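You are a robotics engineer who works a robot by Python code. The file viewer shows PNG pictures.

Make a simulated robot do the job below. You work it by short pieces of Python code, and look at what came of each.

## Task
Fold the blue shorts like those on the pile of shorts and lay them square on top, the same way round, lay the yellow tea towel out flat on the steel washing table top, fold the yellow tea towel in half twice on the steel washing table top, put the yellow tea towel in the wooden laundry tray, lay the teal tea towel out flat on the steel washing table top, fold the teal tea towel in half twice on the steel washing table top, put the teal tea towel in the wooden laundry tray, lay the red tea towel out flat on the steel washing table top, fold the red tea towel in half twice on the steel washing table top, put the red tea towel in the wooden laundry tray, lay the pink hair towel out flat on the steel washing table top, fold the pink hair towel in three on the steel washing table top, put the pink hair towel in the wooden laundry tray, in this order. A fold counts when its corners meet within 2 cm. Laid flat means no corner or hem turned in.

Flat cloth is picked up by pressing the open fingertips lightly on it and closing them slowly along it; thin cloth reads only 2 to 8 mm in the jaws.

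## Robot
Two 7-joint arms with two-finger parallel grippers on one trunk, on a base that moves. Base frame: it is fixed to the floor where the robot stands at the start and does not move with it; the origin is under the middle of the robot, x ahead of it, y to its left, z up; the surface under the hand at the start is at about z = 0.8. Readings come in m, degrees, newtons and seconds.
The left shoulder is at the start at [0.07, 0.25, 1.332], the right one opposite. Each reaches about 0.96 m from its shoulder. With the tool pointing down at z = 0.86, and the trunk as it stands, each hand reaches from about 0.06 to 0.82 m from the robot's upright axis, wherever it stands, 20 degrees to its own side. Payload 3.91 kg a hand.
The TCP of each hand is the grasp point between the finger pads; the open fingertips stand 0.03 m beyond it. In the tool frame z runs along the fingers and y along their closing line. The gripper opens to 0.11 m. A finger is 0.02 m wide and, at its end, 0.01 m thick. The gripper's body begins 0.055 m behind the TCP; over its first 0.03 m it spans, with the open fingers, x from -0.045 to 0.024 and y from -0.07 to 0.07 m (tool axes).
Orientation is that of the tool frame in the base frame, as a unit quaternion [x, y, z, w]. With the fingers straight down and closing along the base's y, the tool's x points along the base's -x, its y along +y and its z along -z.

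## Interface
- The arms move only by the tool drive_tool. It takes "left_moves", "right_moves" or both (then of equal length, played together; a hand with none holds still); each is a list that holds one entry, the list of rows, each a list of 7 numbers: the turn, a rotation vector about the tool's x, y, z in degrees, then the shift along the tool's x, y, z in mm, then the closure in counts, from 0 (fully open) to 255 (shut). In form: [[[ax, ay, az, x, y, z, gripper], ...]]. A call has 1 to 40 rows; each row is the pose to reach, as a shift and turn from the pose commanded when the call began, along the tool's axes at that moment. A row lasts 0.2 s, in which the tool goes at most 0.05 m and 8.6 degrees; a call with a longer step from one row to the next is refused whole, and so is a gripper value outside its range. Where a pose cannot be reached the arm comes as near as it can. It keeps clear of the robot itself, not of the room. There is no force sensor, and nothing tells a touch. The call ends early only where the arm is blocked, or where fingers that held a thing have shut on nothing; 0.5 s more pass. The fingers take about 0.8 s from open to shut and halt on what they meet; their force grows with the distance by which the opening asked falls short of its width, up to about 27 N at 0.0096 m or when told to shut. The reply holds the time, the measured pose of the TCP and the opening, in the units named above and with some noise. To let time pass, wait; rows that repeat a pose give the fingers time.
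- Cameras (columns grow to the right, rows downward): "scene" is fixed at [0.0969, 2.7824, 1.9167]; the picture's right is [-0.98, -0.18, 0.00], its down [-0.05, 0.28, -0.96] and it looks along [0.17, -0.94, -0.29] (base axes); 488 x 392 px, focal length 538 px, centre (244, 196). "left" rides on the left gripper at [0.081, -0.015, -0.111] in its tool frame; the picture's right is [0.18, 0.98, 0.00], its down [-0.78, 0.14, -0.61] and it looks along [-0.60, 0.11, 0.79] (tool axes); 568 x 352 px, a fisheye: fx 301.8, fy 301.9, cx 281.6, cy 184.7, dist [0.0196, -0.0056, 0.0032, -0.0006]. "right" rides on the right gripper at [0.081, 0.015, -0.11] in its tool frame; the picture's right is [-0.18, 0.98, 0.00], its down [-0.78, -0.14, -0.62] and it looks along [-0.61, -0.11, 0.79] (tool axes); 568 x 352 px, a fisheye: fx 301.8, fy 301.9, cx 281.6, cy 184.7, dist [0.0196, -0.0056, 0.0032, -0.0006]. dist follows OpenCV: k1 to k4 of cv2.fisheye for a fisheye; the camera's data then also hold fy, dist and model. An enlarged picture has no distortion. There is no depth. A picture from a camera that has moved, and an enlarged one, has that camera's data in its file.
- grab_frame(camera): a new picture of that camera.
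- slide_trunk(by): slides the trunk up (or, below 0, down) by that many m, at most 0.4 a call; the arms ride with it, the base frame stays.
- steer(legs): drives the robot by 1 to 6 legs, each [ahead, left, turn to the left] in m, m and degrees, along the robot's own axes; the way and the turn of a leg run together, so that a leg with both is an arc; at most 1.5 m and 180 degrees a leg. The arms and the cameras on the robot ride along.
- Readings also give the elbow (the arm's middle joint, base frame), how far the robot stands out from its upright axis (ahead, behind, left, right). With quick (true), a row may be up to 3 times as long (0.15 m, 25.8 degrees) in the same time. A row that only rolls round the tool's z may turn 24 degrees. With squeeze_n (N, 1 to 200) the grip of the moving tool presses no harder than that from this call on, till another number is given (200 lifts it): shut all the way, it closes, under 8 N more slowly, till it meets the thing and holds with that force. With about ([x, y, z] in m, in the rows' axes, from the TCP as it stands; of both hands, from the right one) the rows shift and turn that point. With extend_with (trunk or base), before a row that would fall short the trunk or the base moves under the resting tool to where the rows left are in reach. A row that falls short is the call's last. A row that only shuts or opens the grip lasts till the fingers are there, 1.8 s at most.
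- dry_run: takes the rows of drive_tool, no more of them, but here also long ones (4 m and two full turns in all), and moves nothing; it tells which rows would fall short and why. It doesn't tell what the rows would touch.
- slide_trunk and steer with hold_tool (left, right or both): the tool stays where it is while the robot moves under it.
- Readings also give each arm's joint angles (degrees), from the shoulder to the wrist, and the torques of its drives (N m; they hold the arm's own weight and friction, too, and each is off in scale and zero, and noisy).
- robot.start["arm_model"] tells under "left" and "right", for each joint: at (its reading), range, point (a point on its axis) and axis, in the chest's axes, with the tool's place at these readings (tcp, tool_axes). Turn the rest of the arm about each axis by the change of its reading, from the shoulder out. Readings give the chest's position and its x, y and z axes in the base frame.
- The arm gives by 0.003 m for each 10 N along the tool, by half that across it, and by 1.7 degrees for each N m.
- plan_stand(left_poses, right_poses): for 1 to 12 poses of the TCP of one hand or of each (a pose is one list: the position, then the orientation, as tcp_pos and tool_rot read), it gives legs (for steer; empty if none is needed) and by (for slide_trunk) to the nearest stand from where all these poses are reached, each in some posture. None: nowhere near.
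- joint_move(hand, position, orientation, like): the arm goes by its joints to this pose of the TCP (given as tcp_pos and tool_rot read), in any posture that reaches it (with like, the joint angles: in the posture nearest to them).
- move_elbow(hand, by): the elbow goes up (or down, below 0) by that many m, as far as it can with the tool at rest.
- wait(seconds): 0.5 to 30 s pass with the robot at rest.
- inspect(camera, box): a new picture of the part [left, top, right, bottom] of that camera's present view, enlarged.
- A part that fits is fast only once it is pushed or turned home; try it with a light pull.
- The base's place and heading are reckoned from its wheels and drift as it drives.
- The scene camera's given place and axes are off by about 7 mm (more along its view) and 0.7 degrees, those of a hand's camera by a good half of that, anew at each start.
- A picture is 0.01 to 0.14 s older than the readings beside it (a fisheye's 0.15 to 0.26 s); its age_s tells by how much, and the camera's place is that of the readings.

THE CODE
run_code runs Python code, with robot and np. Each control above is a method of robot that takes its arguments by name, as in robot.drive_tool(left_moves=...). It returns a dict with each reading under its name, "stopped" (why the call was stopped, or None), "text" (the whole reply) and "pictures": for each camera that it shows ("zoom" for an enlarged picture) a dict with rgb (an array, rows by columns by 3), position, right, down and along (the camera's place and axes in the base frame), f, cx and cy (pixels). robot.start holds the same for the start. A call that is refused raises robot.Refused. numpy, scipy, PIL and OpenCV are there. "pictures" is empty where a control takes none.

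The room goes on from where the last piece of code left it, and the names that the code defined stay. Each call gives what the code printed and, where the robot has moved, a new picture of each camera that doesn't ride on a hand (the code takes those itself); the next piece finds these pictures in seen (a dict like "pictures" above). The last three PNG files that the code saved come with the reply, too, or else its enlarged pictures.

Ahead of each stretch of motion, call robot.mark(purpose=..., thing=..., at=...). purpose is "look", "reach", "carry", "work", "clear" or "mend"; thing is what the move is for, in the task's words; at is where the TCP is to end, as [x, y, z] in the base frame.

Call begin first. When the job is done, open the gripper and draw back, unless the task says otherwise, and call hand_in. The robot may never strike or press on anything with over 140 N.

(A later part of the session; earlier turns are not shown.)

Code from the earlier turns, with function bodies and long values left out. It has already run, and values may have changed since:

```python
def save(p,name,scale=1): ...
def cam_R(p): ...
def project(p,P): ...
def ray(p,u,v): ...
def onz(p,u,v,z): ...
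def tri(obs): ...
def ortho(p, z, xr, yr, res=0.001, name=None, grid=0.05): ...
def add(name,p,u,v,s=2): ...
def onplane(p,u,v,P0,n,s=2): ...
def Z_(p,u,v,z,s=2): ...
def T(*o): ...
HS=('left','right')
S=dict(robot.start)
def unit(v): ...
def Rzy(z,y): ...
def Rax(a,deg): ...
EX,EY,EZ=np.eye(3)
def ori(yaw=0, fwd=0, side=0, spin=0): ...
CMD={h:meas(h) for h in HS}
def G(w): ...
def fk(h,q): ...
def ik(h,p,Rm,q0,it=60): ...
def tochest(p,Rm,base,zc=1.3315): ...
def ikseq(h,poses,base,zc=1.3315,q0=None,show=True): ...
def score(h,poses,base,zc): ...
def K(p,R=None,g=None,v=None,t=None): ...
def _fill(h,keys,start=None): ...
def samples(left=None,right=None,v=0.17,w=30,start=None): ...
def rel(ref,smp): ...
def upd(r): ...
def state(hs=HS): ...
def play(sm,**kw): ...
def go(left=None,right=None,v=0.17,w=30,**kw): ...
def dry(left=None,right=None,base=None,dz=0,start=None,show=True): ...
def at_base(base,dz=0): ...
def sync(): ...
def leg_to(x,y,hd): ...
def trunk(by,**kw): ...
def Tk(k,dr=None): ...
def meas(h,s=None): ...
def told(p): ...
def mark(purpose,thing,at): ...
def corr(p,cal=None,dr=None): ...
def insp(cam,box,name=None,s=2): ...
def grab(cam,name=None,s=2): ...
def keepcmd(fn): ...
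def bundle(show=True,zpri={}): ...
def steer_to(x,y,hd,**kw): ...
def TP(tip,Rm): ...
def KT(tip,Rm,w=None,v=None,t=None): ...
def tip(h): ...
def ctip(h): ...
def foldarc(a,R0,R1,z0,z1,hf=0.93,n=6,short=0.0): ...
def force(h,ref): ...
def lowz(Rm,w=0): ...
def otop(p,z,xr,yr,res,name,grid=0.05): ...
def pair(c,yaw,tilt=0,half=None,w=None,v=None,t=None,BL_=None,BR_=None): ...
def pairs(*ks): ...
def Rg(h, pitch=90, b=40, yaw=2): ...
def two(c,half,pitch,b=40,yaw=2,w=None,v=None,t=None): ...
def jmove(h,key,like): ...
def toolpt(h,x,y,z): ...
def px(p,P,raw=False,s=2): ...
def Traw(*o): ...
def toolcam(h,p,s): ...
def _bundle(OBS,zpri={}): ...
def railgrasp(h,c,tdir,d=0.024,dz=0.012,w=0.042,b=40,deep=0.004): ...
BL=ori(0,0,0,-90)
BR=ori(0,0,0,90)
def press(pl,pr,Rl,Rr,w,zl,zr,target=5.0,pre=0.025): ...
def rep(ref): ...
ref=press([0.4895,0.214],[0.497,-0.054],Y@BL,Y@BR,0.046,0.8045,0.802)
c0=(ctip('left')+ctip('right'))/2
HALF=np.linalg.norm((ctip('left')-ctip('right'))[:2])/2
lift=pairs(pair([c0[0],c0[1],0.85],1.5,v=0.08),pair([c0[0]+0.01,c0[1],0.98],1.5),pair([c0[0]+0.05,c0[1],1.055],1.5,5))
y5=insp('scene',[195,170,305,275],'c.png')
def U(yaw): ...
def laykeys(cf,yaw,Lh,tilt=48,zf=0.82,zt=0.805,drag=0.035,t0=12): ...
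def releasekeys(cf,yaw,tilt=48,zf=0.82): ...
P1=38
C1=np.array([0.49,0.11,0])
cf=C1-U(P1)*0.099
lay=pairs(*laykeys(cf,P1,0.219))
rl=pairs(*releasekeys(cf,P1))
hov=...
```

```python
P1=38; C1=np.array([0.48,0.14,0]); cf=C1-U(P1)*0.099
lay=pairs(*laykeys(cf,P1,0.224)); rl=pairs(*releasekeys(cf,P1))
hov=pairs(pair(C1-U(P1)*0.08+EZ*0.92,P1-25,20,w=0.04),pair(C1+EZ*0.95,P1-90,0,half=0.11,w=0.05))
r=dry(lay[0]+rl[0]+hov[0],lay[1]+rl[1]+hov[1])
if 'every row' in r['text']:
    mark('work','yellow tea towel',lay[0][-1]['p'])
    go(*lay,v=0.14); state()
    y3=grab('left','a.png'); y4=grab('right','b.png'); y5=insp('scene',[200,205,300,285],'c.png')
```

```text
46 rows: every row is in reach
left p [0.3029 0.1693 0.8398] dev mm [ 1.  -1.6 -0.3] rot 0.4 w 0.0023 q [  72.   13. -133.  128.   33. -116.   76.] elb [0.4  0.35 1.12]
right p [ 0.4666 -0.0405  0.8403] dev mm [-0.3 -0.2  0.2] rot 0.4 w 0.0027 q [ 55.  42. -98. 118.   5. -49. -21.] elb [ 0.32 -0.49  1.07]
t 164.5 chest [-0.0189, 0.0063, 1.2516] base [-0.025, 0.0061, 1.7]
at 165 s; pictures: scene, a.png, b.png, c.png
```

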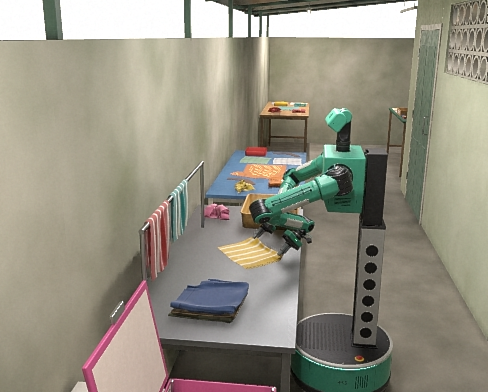

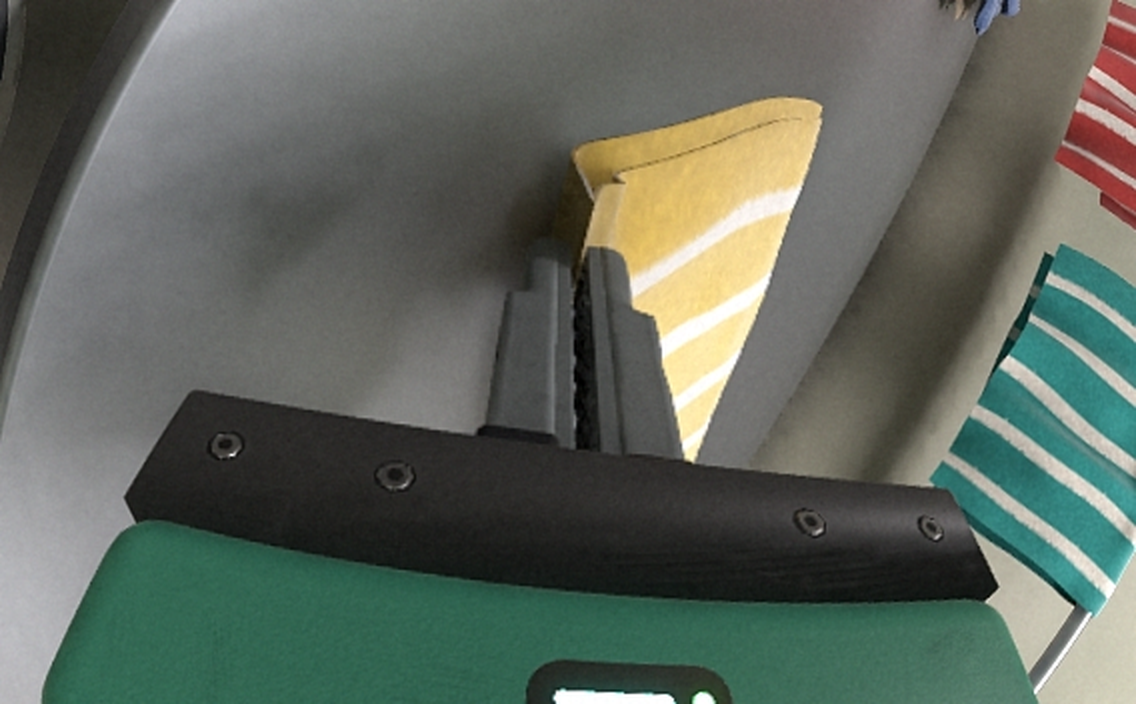

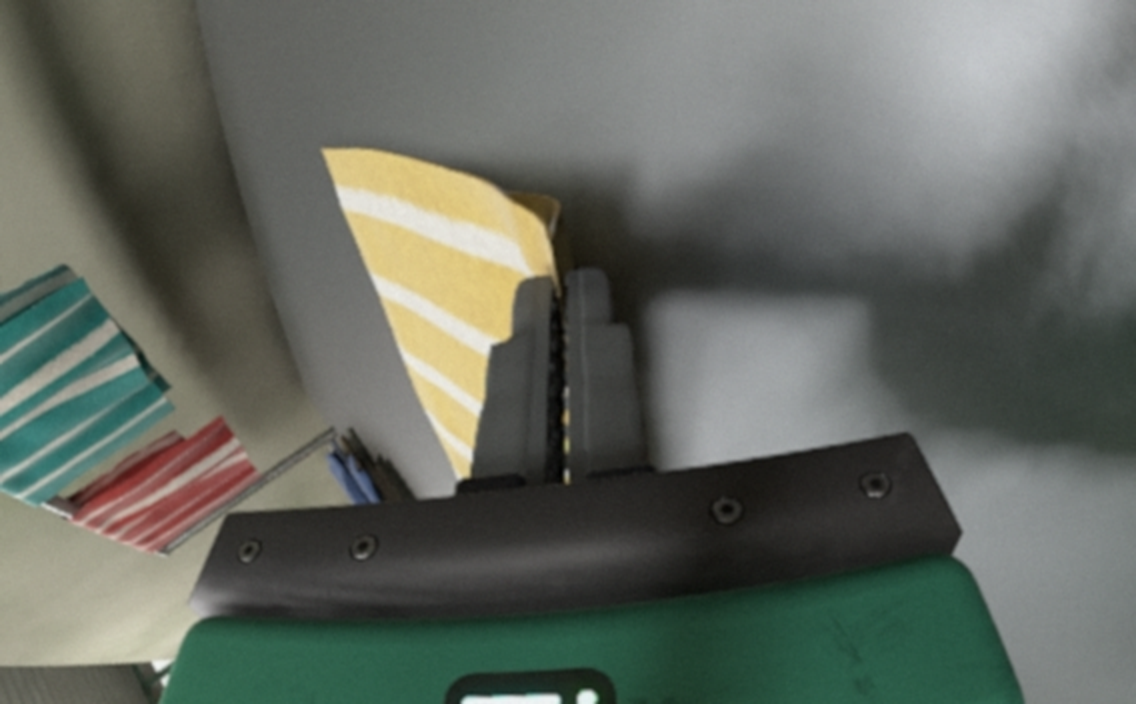

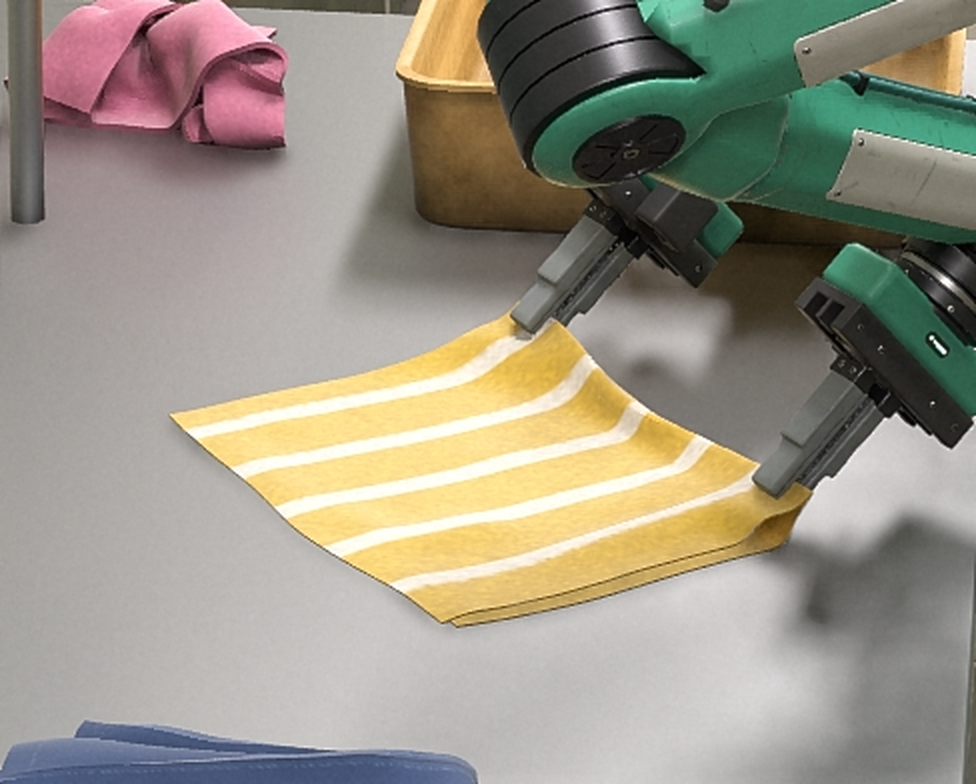

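```python
mark('clear','yellow tea towel',hov[0][-1]['p'])
go(rl[0]+hov[0],rl[1]+hov[1],v=0.15,w=38); state()
y3=insp('left',[60,0,508,240]); y4=insp('right',[60,0,508,240]); y5=insp('scene',[200,215,300,285],'c.png')
otop(y3,0.807,(0.24,0.74),(-0.1,0.38),0.0005,'a.png'); otop(y4,0.805,(0.24,0.74),(-0.1,0.38),0.0005,'b.png')
```

```text
left p [0.5675 0.2063 0.9795] dev mm [ 0.8 -1.4 -0.5] rot 0.3 w 0.0484 q [ 103.   33. -120.   96.   99.  -67.  -86.] elb [0.37 0.47 1.32]
right p [0.3937 0.0733 0.9799] dev mm [ 0.3  1.  -0.1] rot 0.4 w 0.0503 q [ 70.  13. -83. 111.  73. -99.  60.] elb [ 0.43 -0.3   1.12]
t 169.0 chest [-0.0177, 0.0073, 1.2504] base [-0.025, 0.0061, 1.7]
at 169 s; pictures: scene, c.png, a.png, b.png
```

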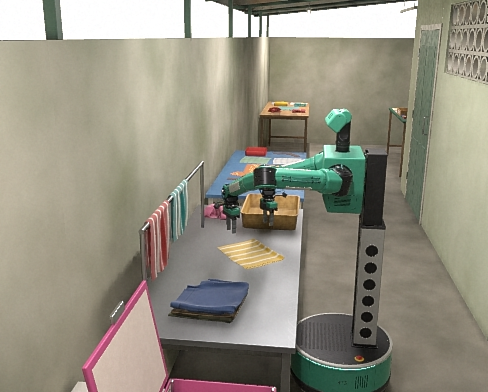

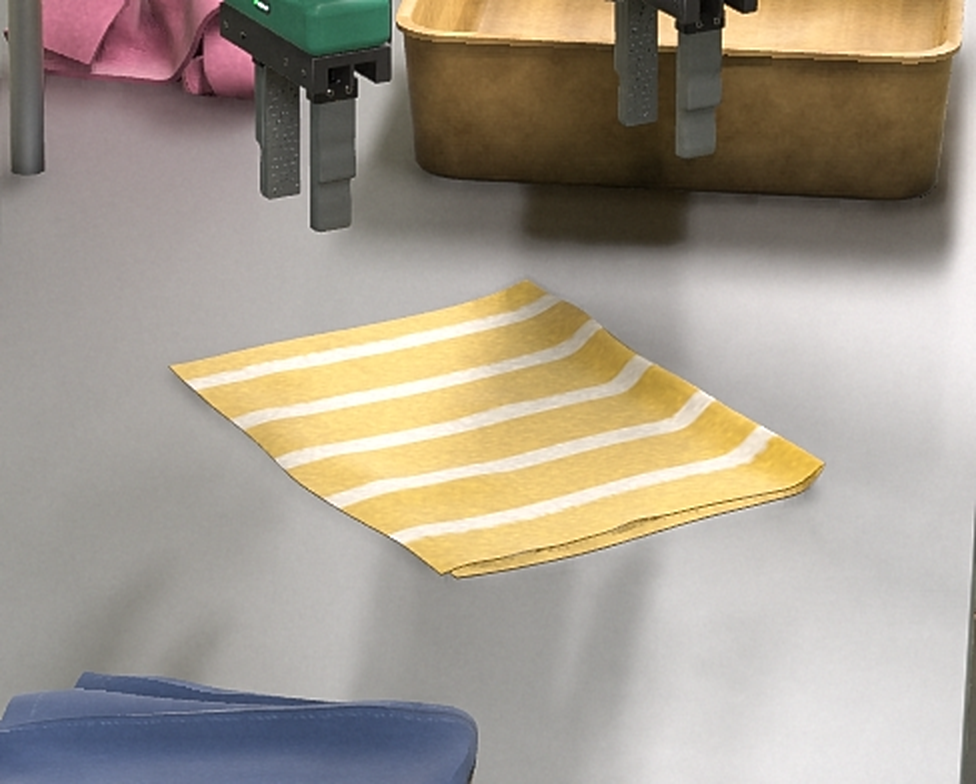

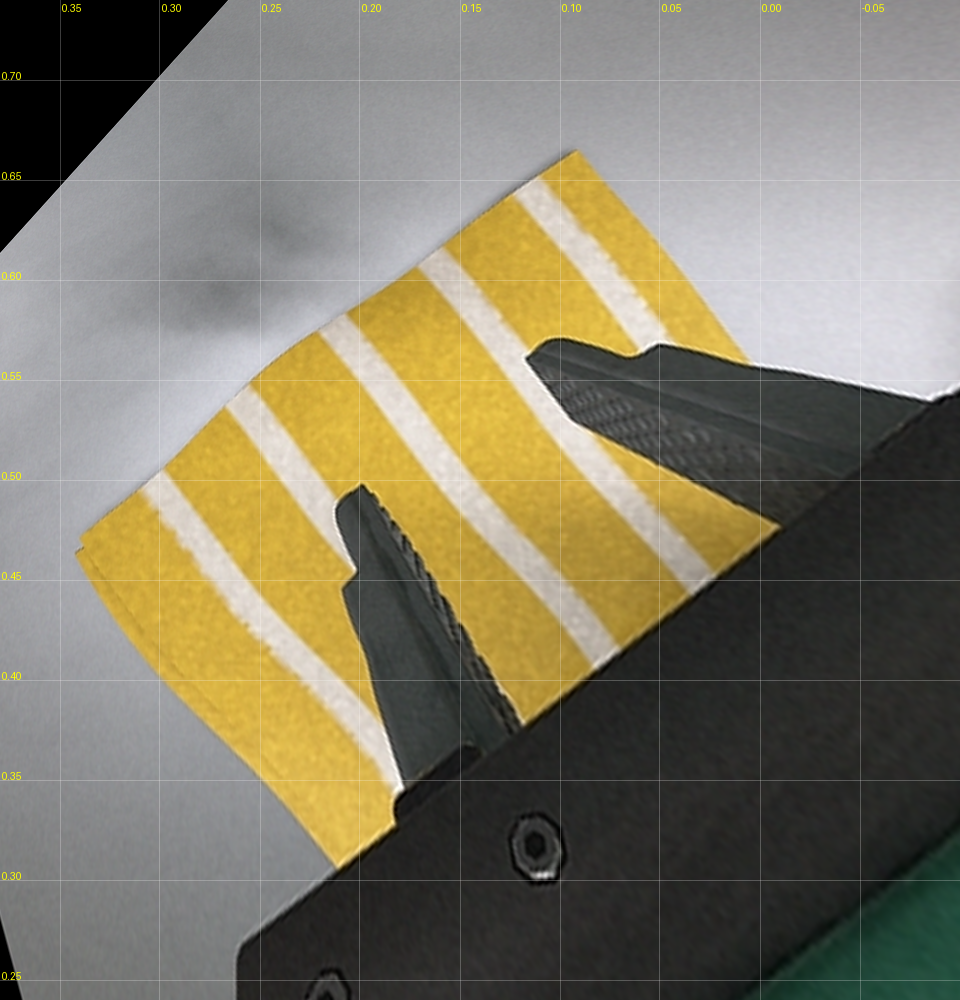

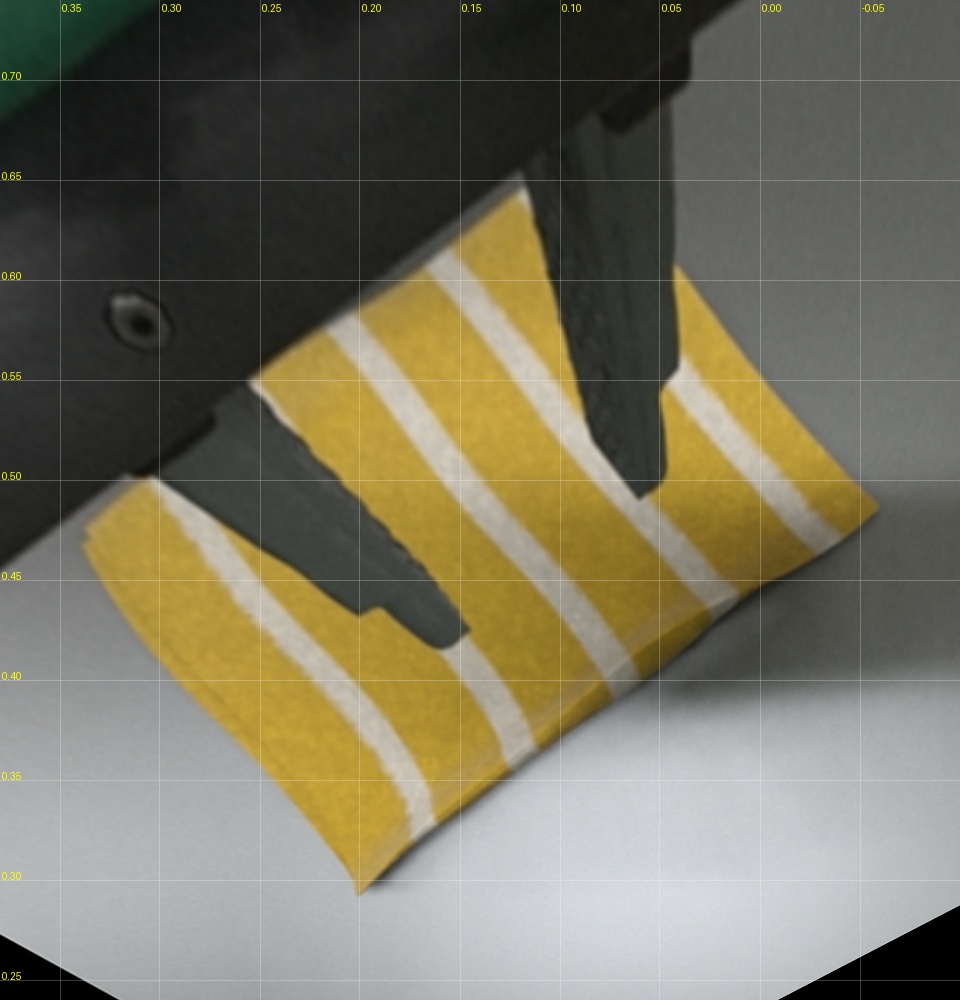

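```python
def zoomat(cam,P,r=30,name=None,s=2):
    p=grab(cam); a=px(p,P,s=1); W,H=p['rgb'].shape[1],p['rgb'].shape[0]
    x0=int(np.clip(a[0]-r,0,W-2*r)); y0=int(np.clip(a[1]-r,0,H-2*r))
    return insp(cam,[x0,y0,x0+2*r,y0+2*r],name,s)
y6=zoomat('left',[0.65,0.11,0.807],35,'a.png',1.5); y7=zoomat('scene',[0.64,0.12,0.807],14,'b.png',2)
```

```text
at 169 s; pictures: a.png, b.png
```

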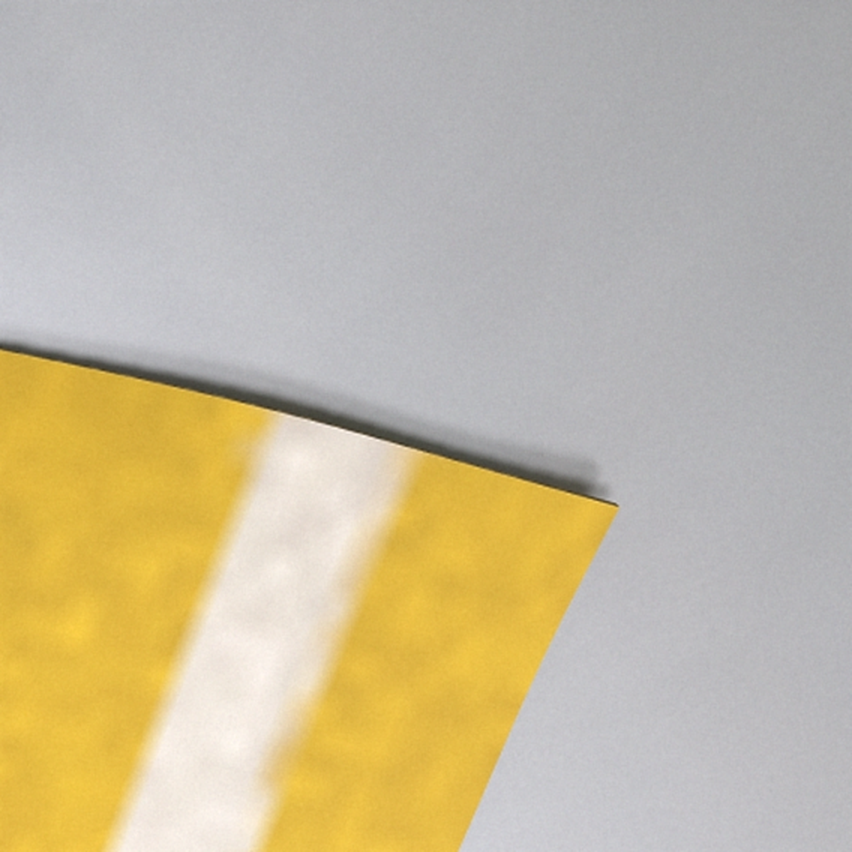

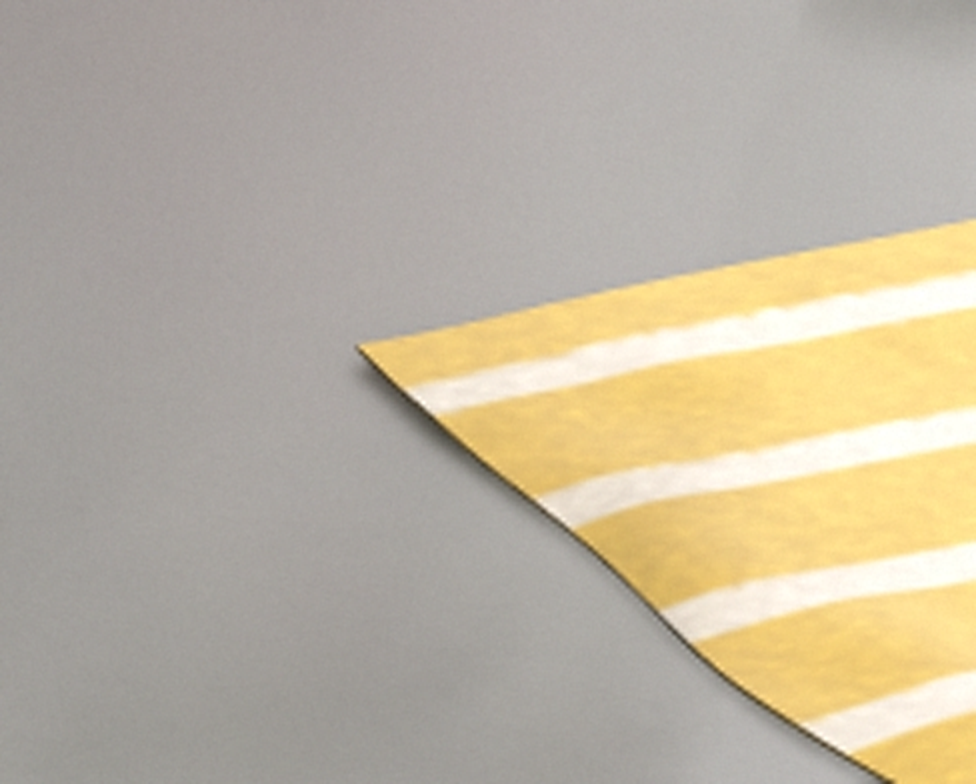

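```python
def close_slow(w0,n=5,dl=(0,0,0.0012),dr=(0,0,0.0012),hs=HS,dz0={}):
    sm={}
    for h,d in zip(HS,(dl,dr)):
        if h not in hs: continue
        p,Rm=CMD[h]; p=p+EZ*dz0.get(h,0); ws=list(np.linspace(w0,0.013,n+1)[1:])+[0,0]
        sm[h]=[(p+np.array(d)*(i+1)/len(ws),Rm,G(w)) for i,w in enumerate(ws)]
    return play(sm)
pl_=np.array([0.550,0.198]); pr_=np.array([0.414,0.090]); d=pl_-pr_; P2=np.degrees(np.arctan2(d[1],d[0]))-90; print(P2,np.linalg.norm(d))
Y=Rax(EZ,P2)
r=dry([KT([*pl_,0.805],Y@BL)],[KT([*pr_,0.805],Y@BR)])
if 'every row' in r['text']:
    mark('reach','yellow tea towel',[*pl_,0.835])
    ref=press(pl_,pr_,Y@BL,Y@BR,0.052,0.805,0.8005)
```

```text
-51.54629078329404 0.17366634676873935
5 rows: every row is in reach
left tip [0.5516 0.1971 0.808 ] dev [ 1.6 -0.9  3. ] F [1.6 0.4 6.3] w 0.0515
right tip [0.4135 0.0911 0.8015] dev [-0.6  1.   1. ] F [3.2 0.2 1.3] w 0.0503
at 171 s; pictures: scene
```

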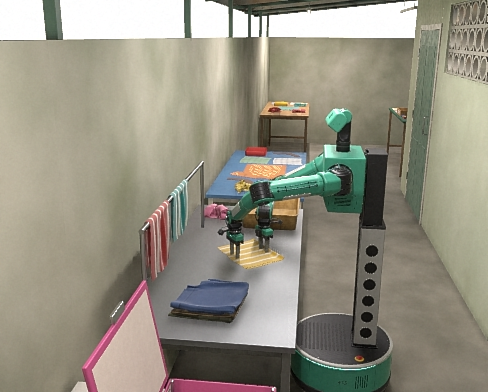

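```python
close_slow(0.051,dl=(0,0,0.0012),dr=(0,0,0.001),dz0={'right':-0.0015}); rep(ref); print(S['clock'])
y3=grab('left','a.png'); y4=grab('right','b.png'); y5=insp('scene',[200,215,300,285],'c.png')
```

```text
left tip [0.5515 0.1968 0.808 ] dev [ 1.5 -1.1  1.8] F [ 1.9 -2.   3.9] w 0.0023
right tip [0.4142 0.0913 0.8015] dev [0.2 1.1 1.5] F [3.3 2.  2.5] w 0.002
173.9
at 174 s; pictures: scene, a.png, b.png, c.png
```

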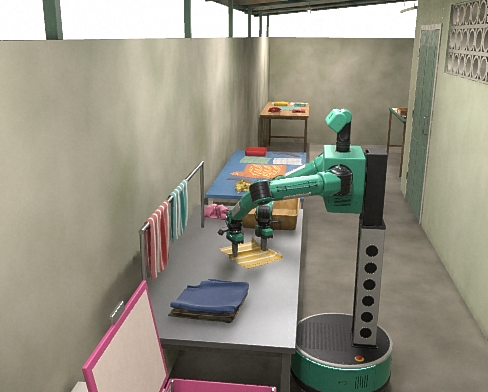

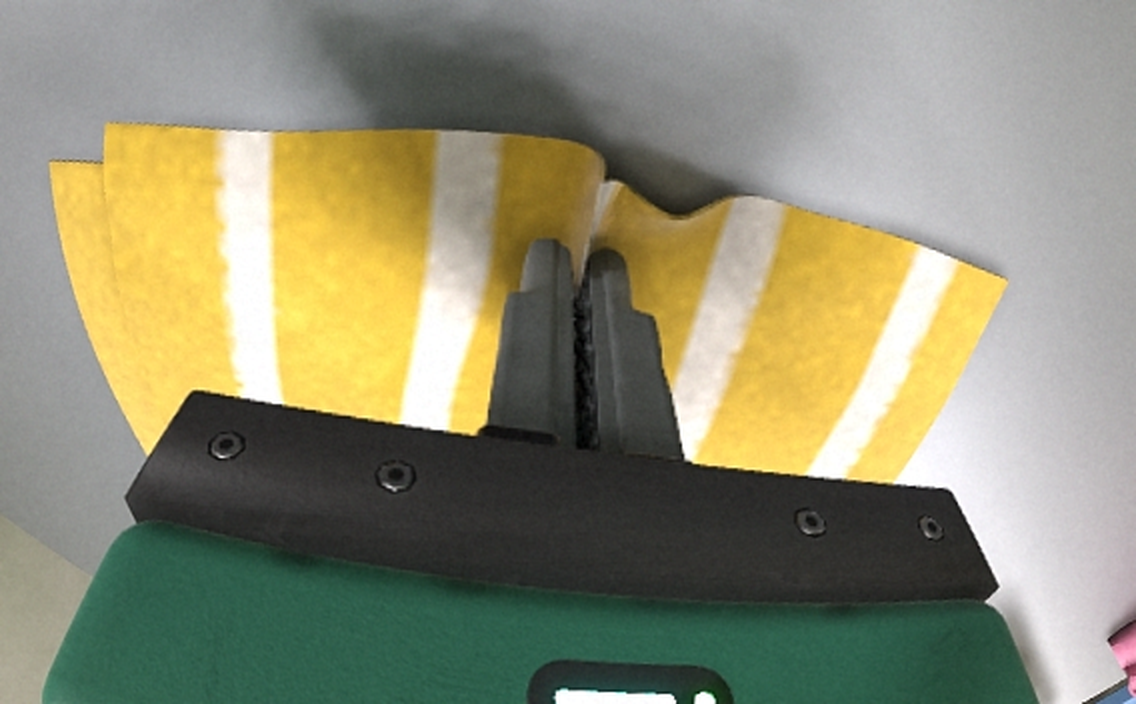

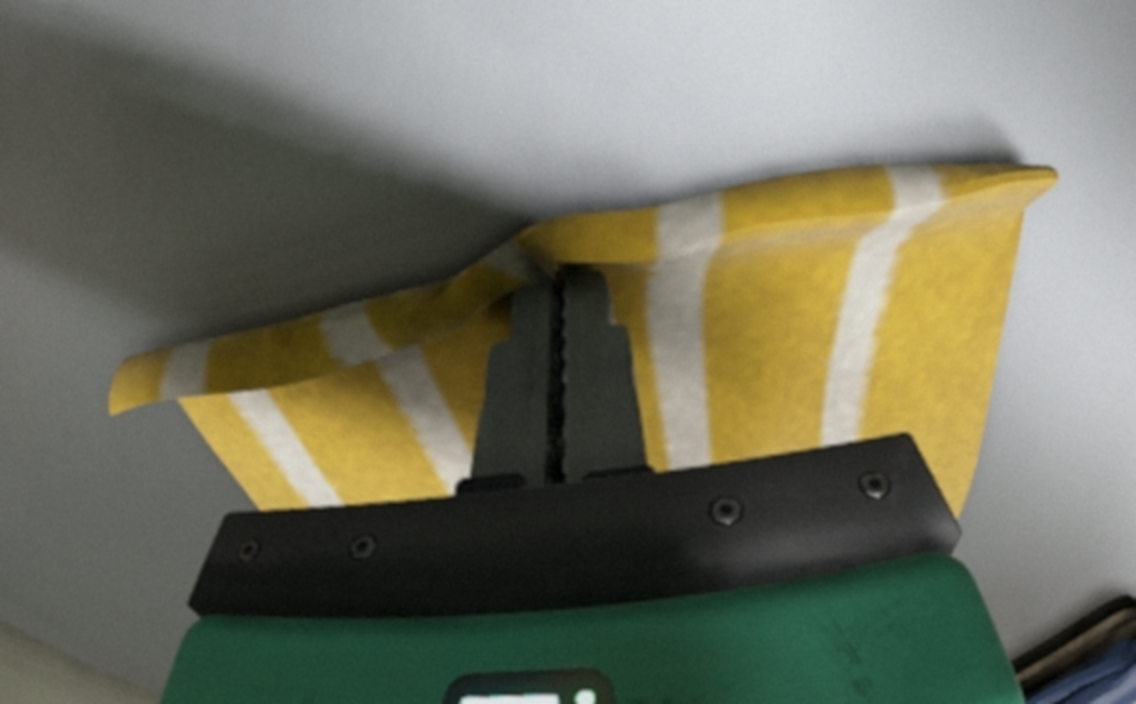

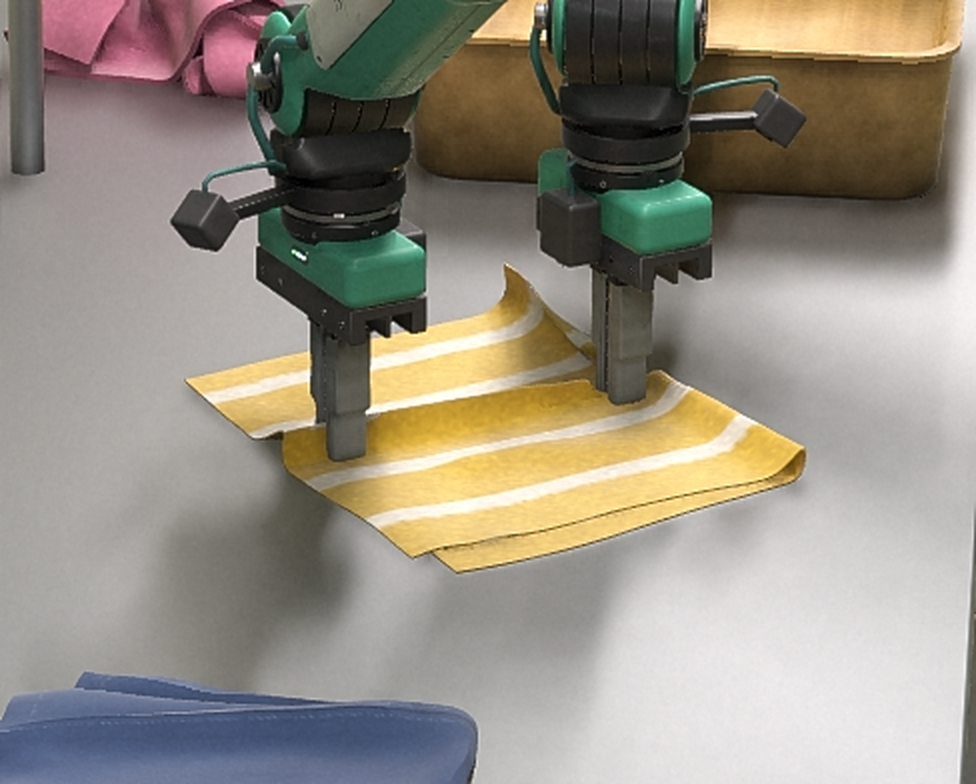

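```python
def slow_grip(w0,w1,n,dl,dr,hs=HS,dz0={},tail=1):
    sm={}
    for h,d in zip(HS,(dl,dr)):
        if h not in hs: continue
        p,Rm=CMD[h]; p=p+EZ*dz0.get(h,0); ws=list(np.linspace(w0,w1,n+1)[1:])+[w1]*tail
        sm[h]=[(p+np.array(d)*(i+1)/len(ws),Rm,G(w)) for i,w in enumerate(ws)]
    return play(sm)
mark('mend','yellow tea towel',CMD['left'][0])
slow_grip(0.008,0.053,7,(0,0,-0.0014),(0,0,-0.0014)); rep(ref); print(S['clock'])
y3=grab('left','a.png'); y4=grab('right','b.png'); y5=insp('scene',[200,215,300,285],'c.png')
```

```text
left tip [0.5515 0.197  0.8079] dev [ 1.4 -1.   3.1] F [ 1.9 -0.8  5.7] w 0.0523
right tip [0.414  0.0915 0.8013] dev [-0.1  1.4  2.7] F [3.  0.7 5. ] w 0.0519
177.3
at 177 s; pictures: scene, a.png, b.png, c.png
```

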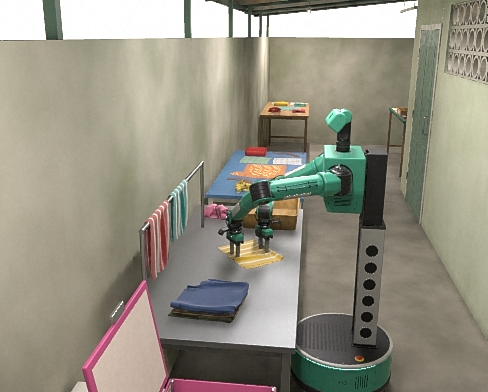

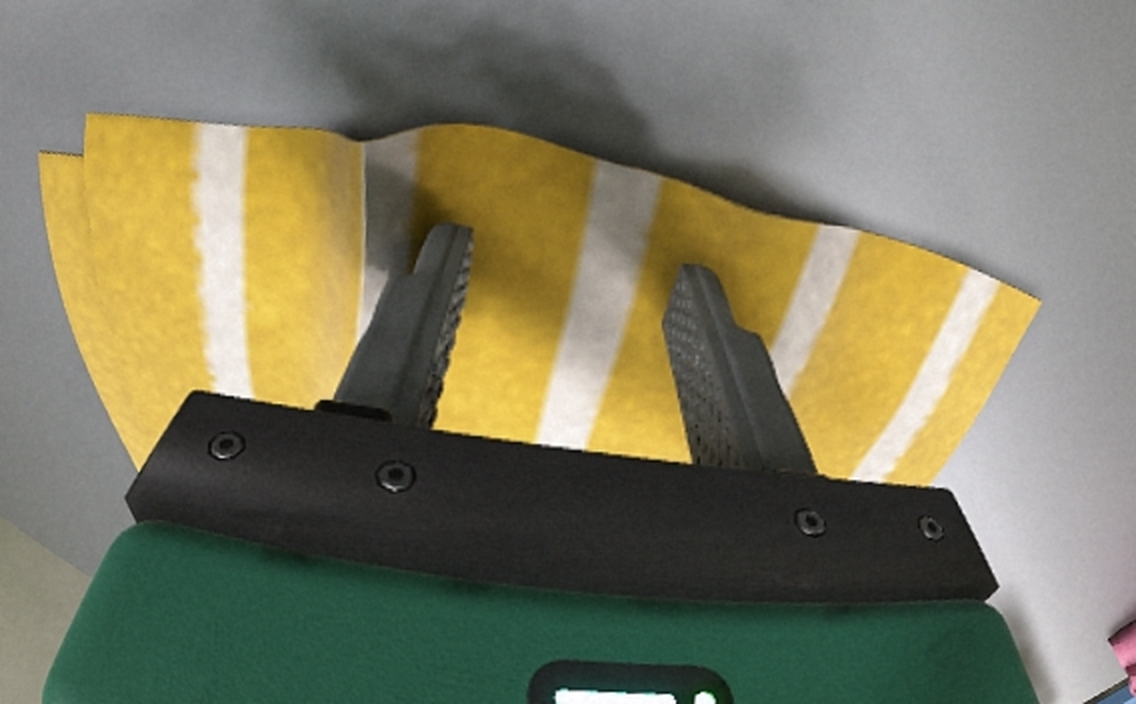

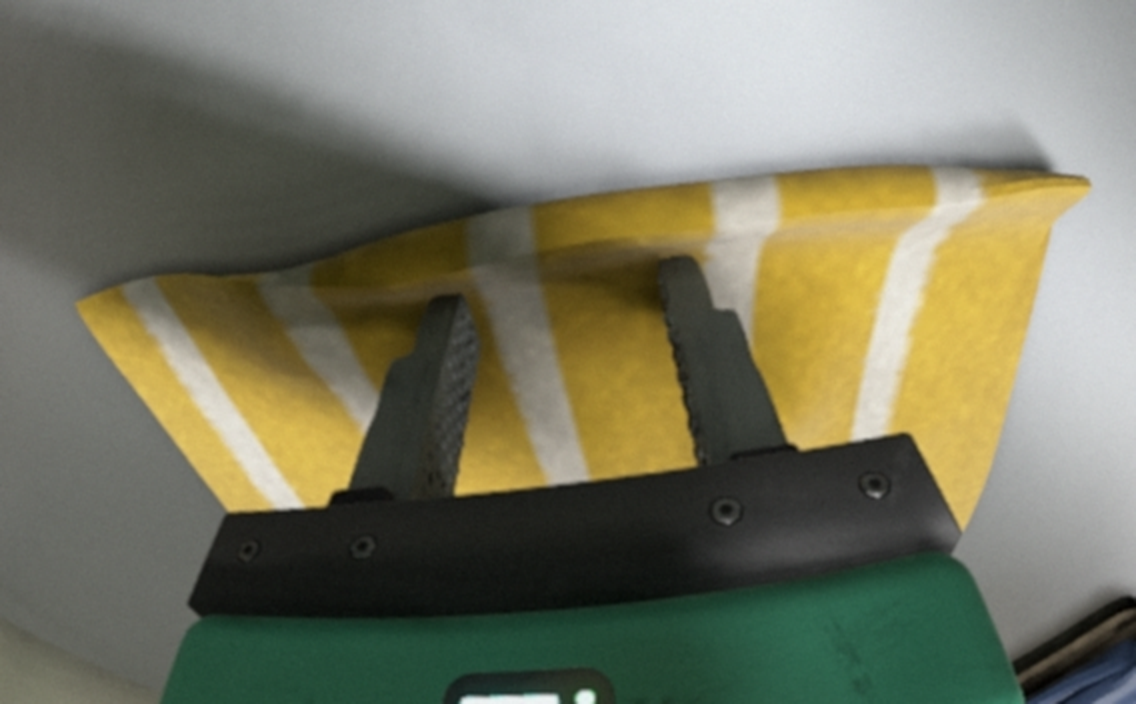

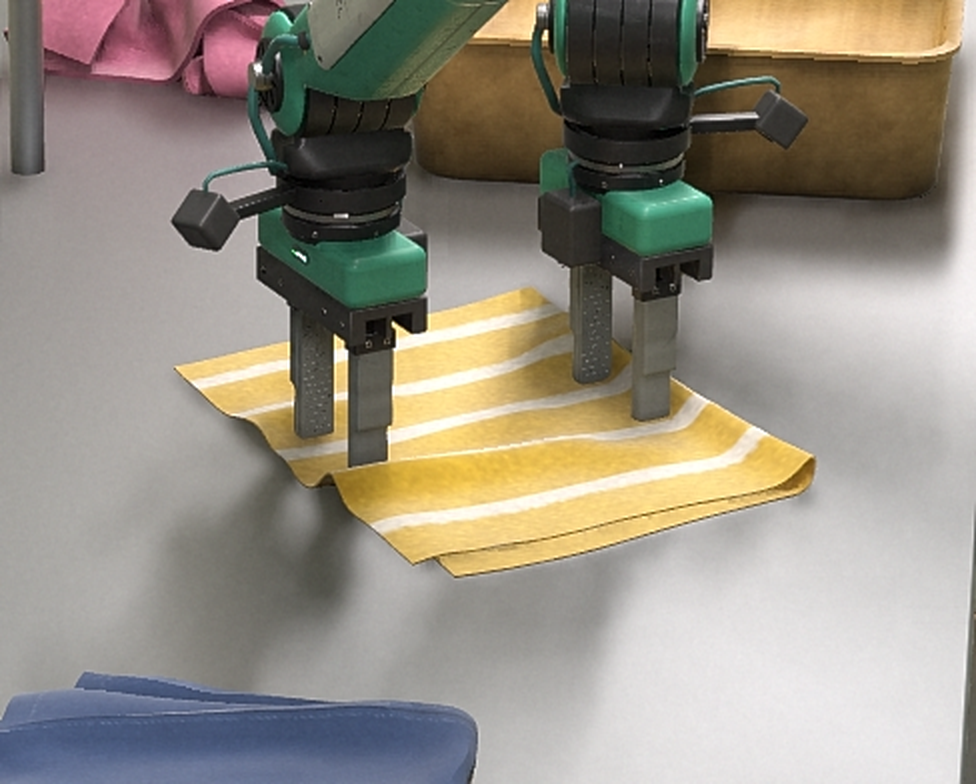

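```python
go([K(CMD['left'][0]-EZ*0.003,t=0.2)],[K(CMD['right'][0]-EZ*0.003,t=0.2)]); rep(ref)
slow_grip(0.052,0.028,7,(0,0,-0.0007),(0,0,-0.0007),tail=0); rep(ref); print(S['clock'])
y3=grab('left','a.png'); y4=grab('right','b.png'); y5=insp('scene',[200,215,300,285],'c.png')
```

```text
left tip [0.5517 0.1968 0.8077] dev [ 1.5 -1.2  5.9] F [ 0.2  2.  15.3] w 0.0523
right tip [0.414  0.0916 0.8012] dev [-0.2  1.5  5.6] F [ 3.1 -1.1 12.3] w 0.0519
left tip [0.5528 0.1956 0.8077] dev [ 2.7 -2.3  6.6] F [ 1.8 -1.2 15.6] w 0.0293
right tip [0.4141 0.0917 0.8012] dev [-0.1  1.6  6.3] F [ 2.8  0.  12. ] w 0.0296
180.8
at 181 s; pictures: scene, a.png, b.png, c.png
```

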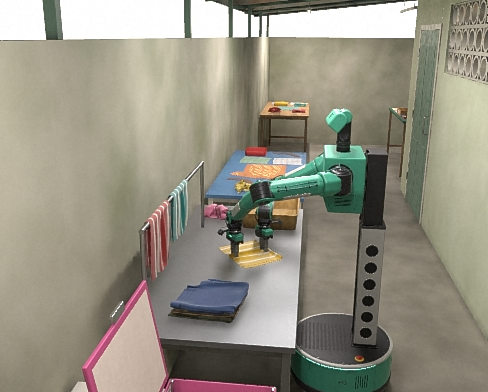

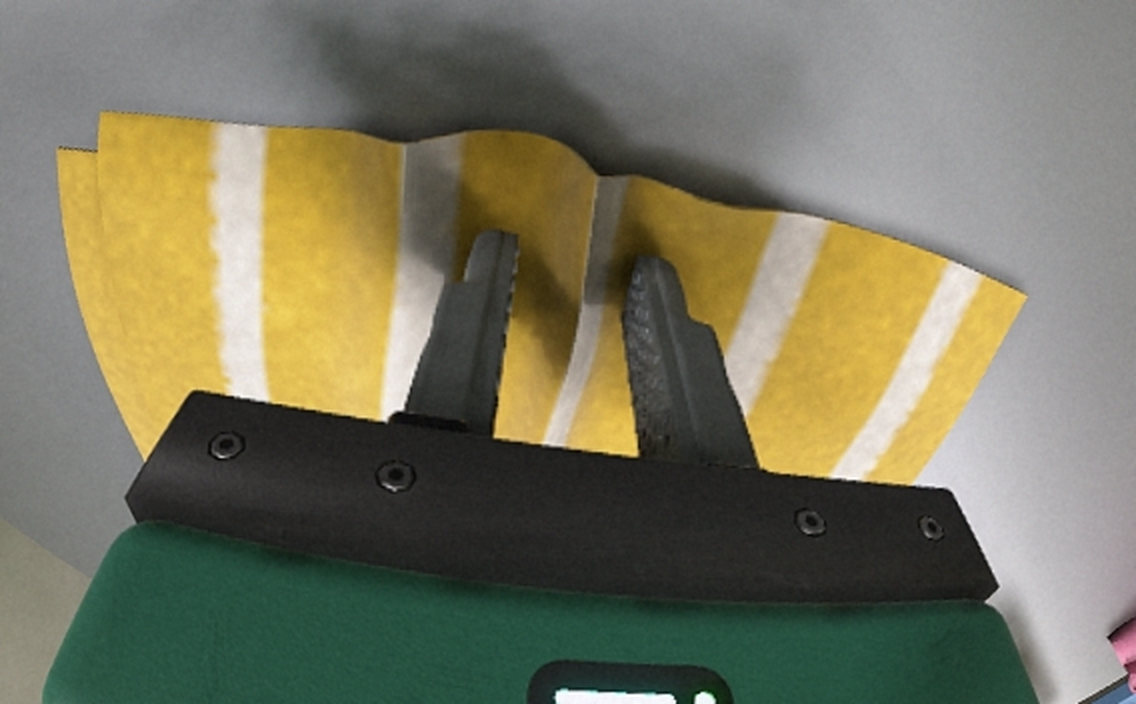

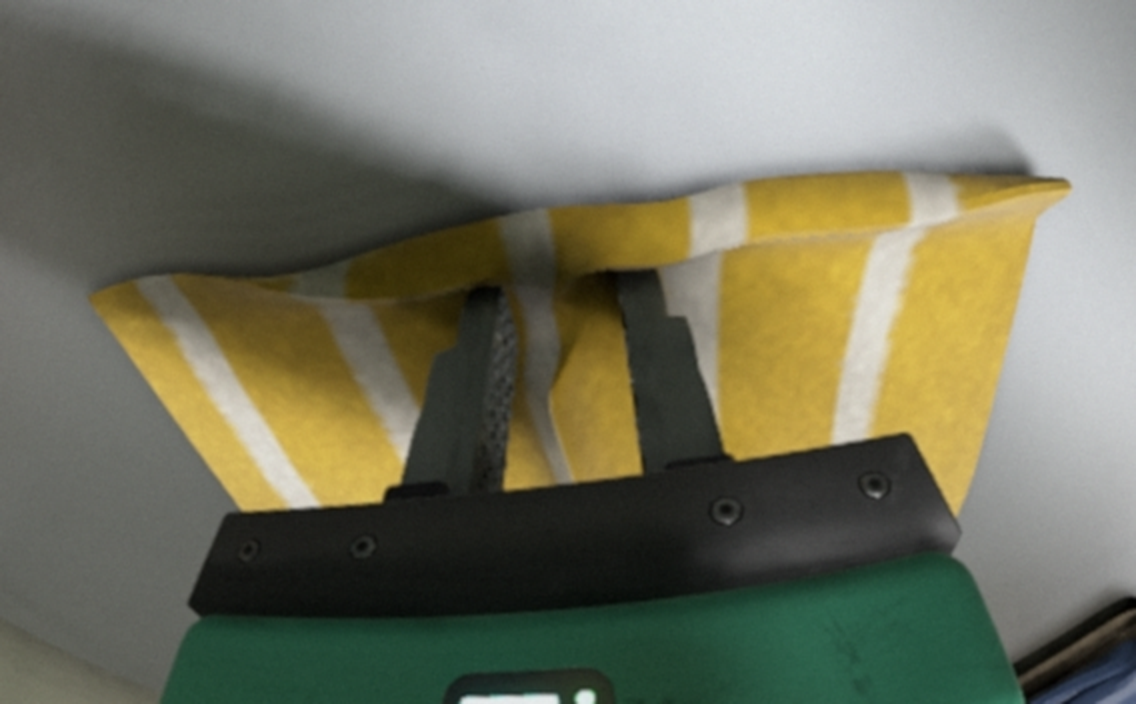

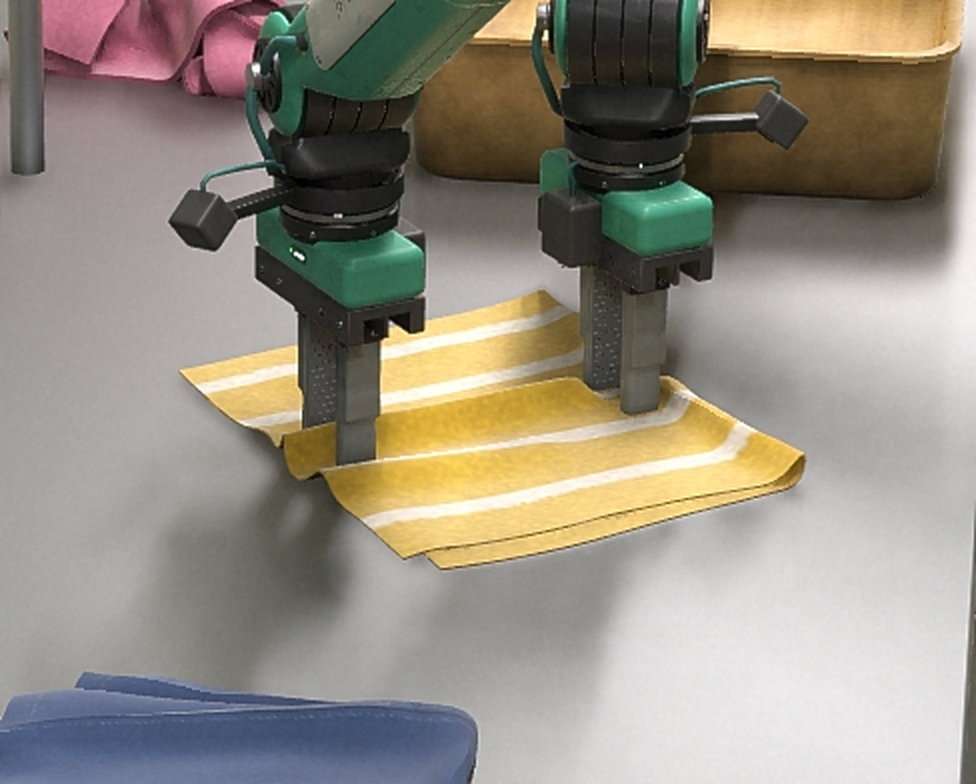

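```python
slow_grip(0.028,0.013,5,(0,0,0.0005),(0,0,0.0005),tail=0); slow_grip(0.013,0,1,(0,0,0.0005),(0,0,0.0005),tail=1); rep(ref); print(S['clock'])
y3=grab('left','a.png'); y4=grab('right','b.png'); y5=insp('scene',[200,215,300,285],'c.png')
```

```text
left tip [0.5523 0.1955 0.8079] dev [ 2.  -2.4  5.8] F [ 3.1 -3.1 11. ] w 0.0051
right tip [0.4144 0.0914 0.8012] dev [0.3 1.3 5.3] F [ 3.8  0.  11.3] w 0.0066
188.4
at 188 s; pictures: scene, a.png, b.png, c.png
```

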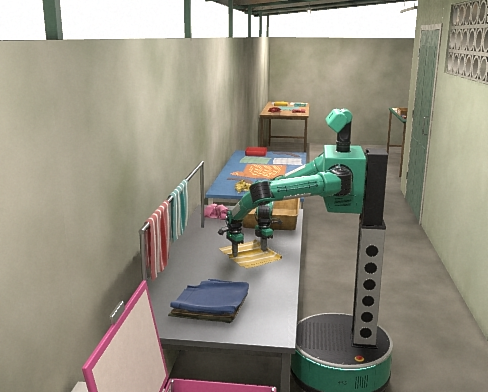

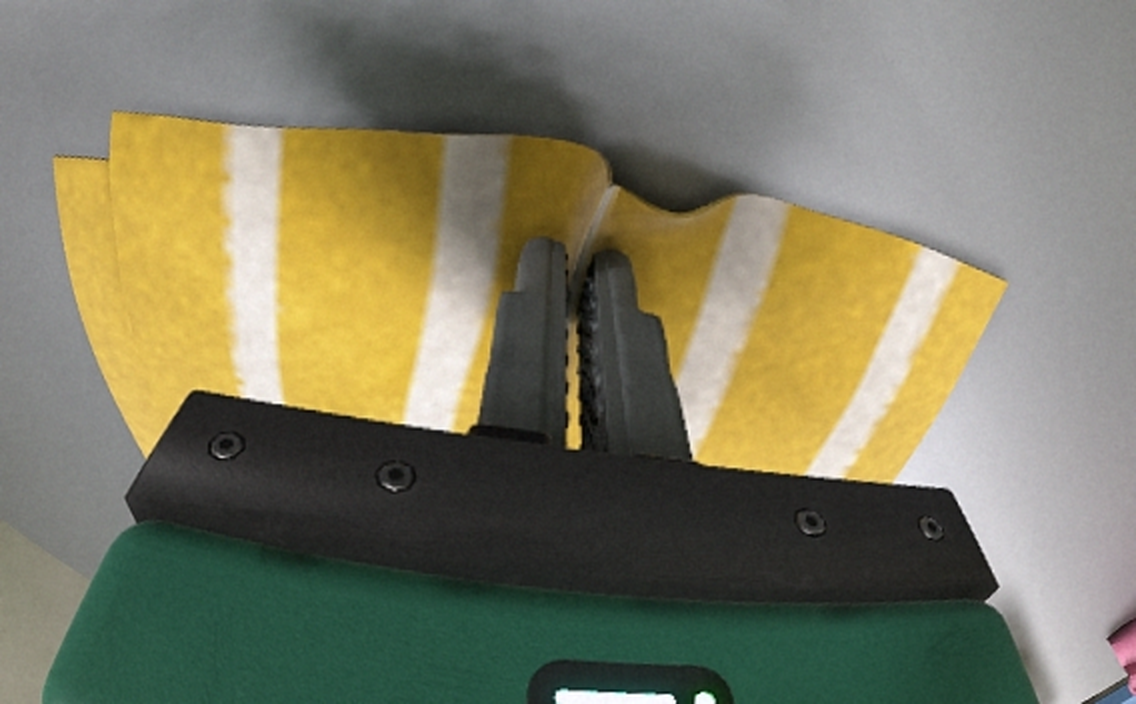

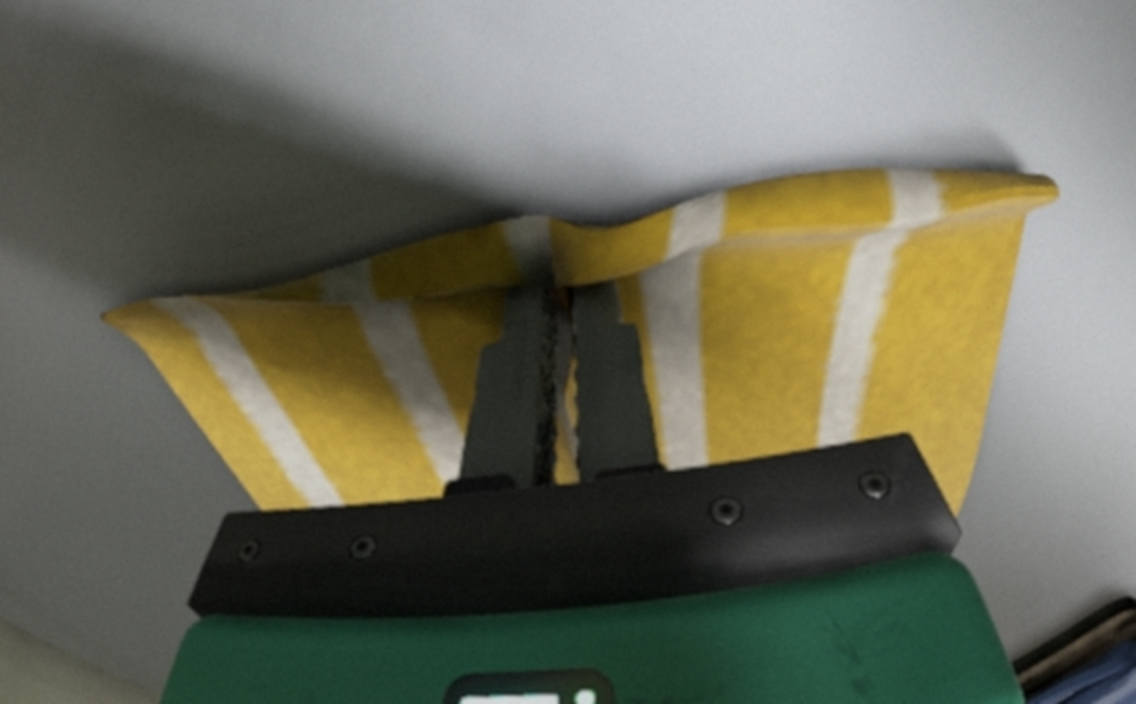

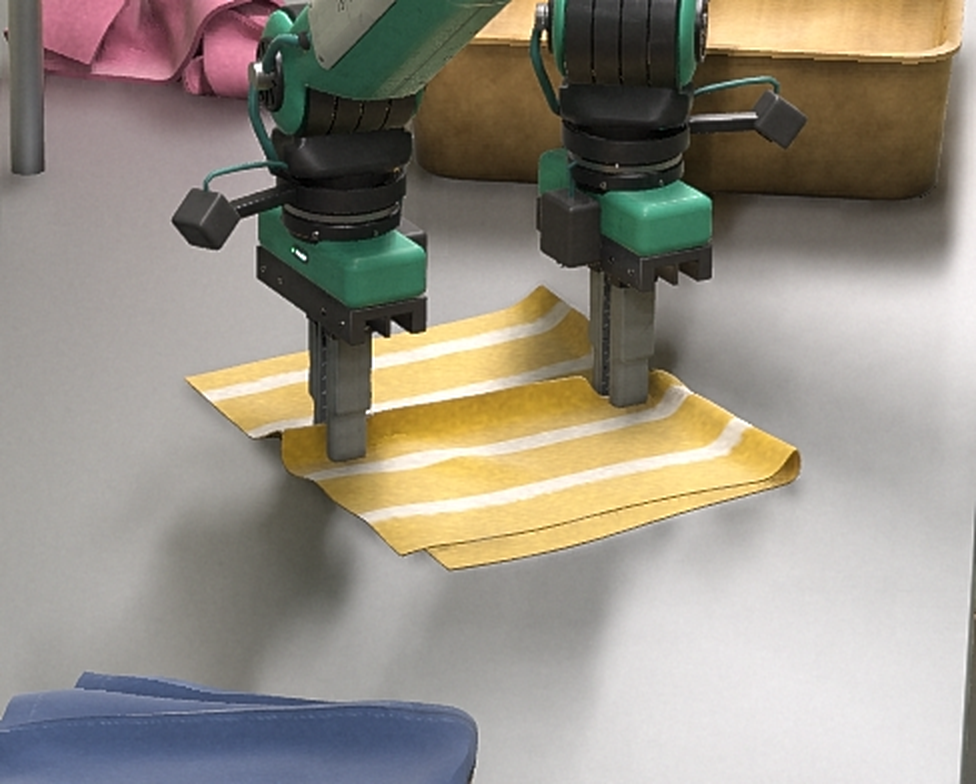

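```python
c0=(ctip('left')+ctip('right'))/2; HALF=np.linalg.norm((ctip('left')-ctip('right'))[:2])/2
mark('work','yellow tea towel',[*pl_,0.98])
go(*pairs(pair([c0[0],c0[1],0.86],P2,v=0.06))); rep(ref)
y3=insp('left',[150,20,430,200],'a.png'); y5=insp('scene',[210,225,290,280],'c.png')
```

```text
left tip [0.5509 0.1974 0.8598] dev [ 0.8 -0.5 -0.2] F [ 1.9 -0.2 -1.1] w 0.0023
right tip [0.414  0.0903 0.8599] dev [ 0.   0.3 -0.1] F [ 2.1  1.2 -0.3] w 0.002
at 191 s; pictures: scene, a.png, c.png
```

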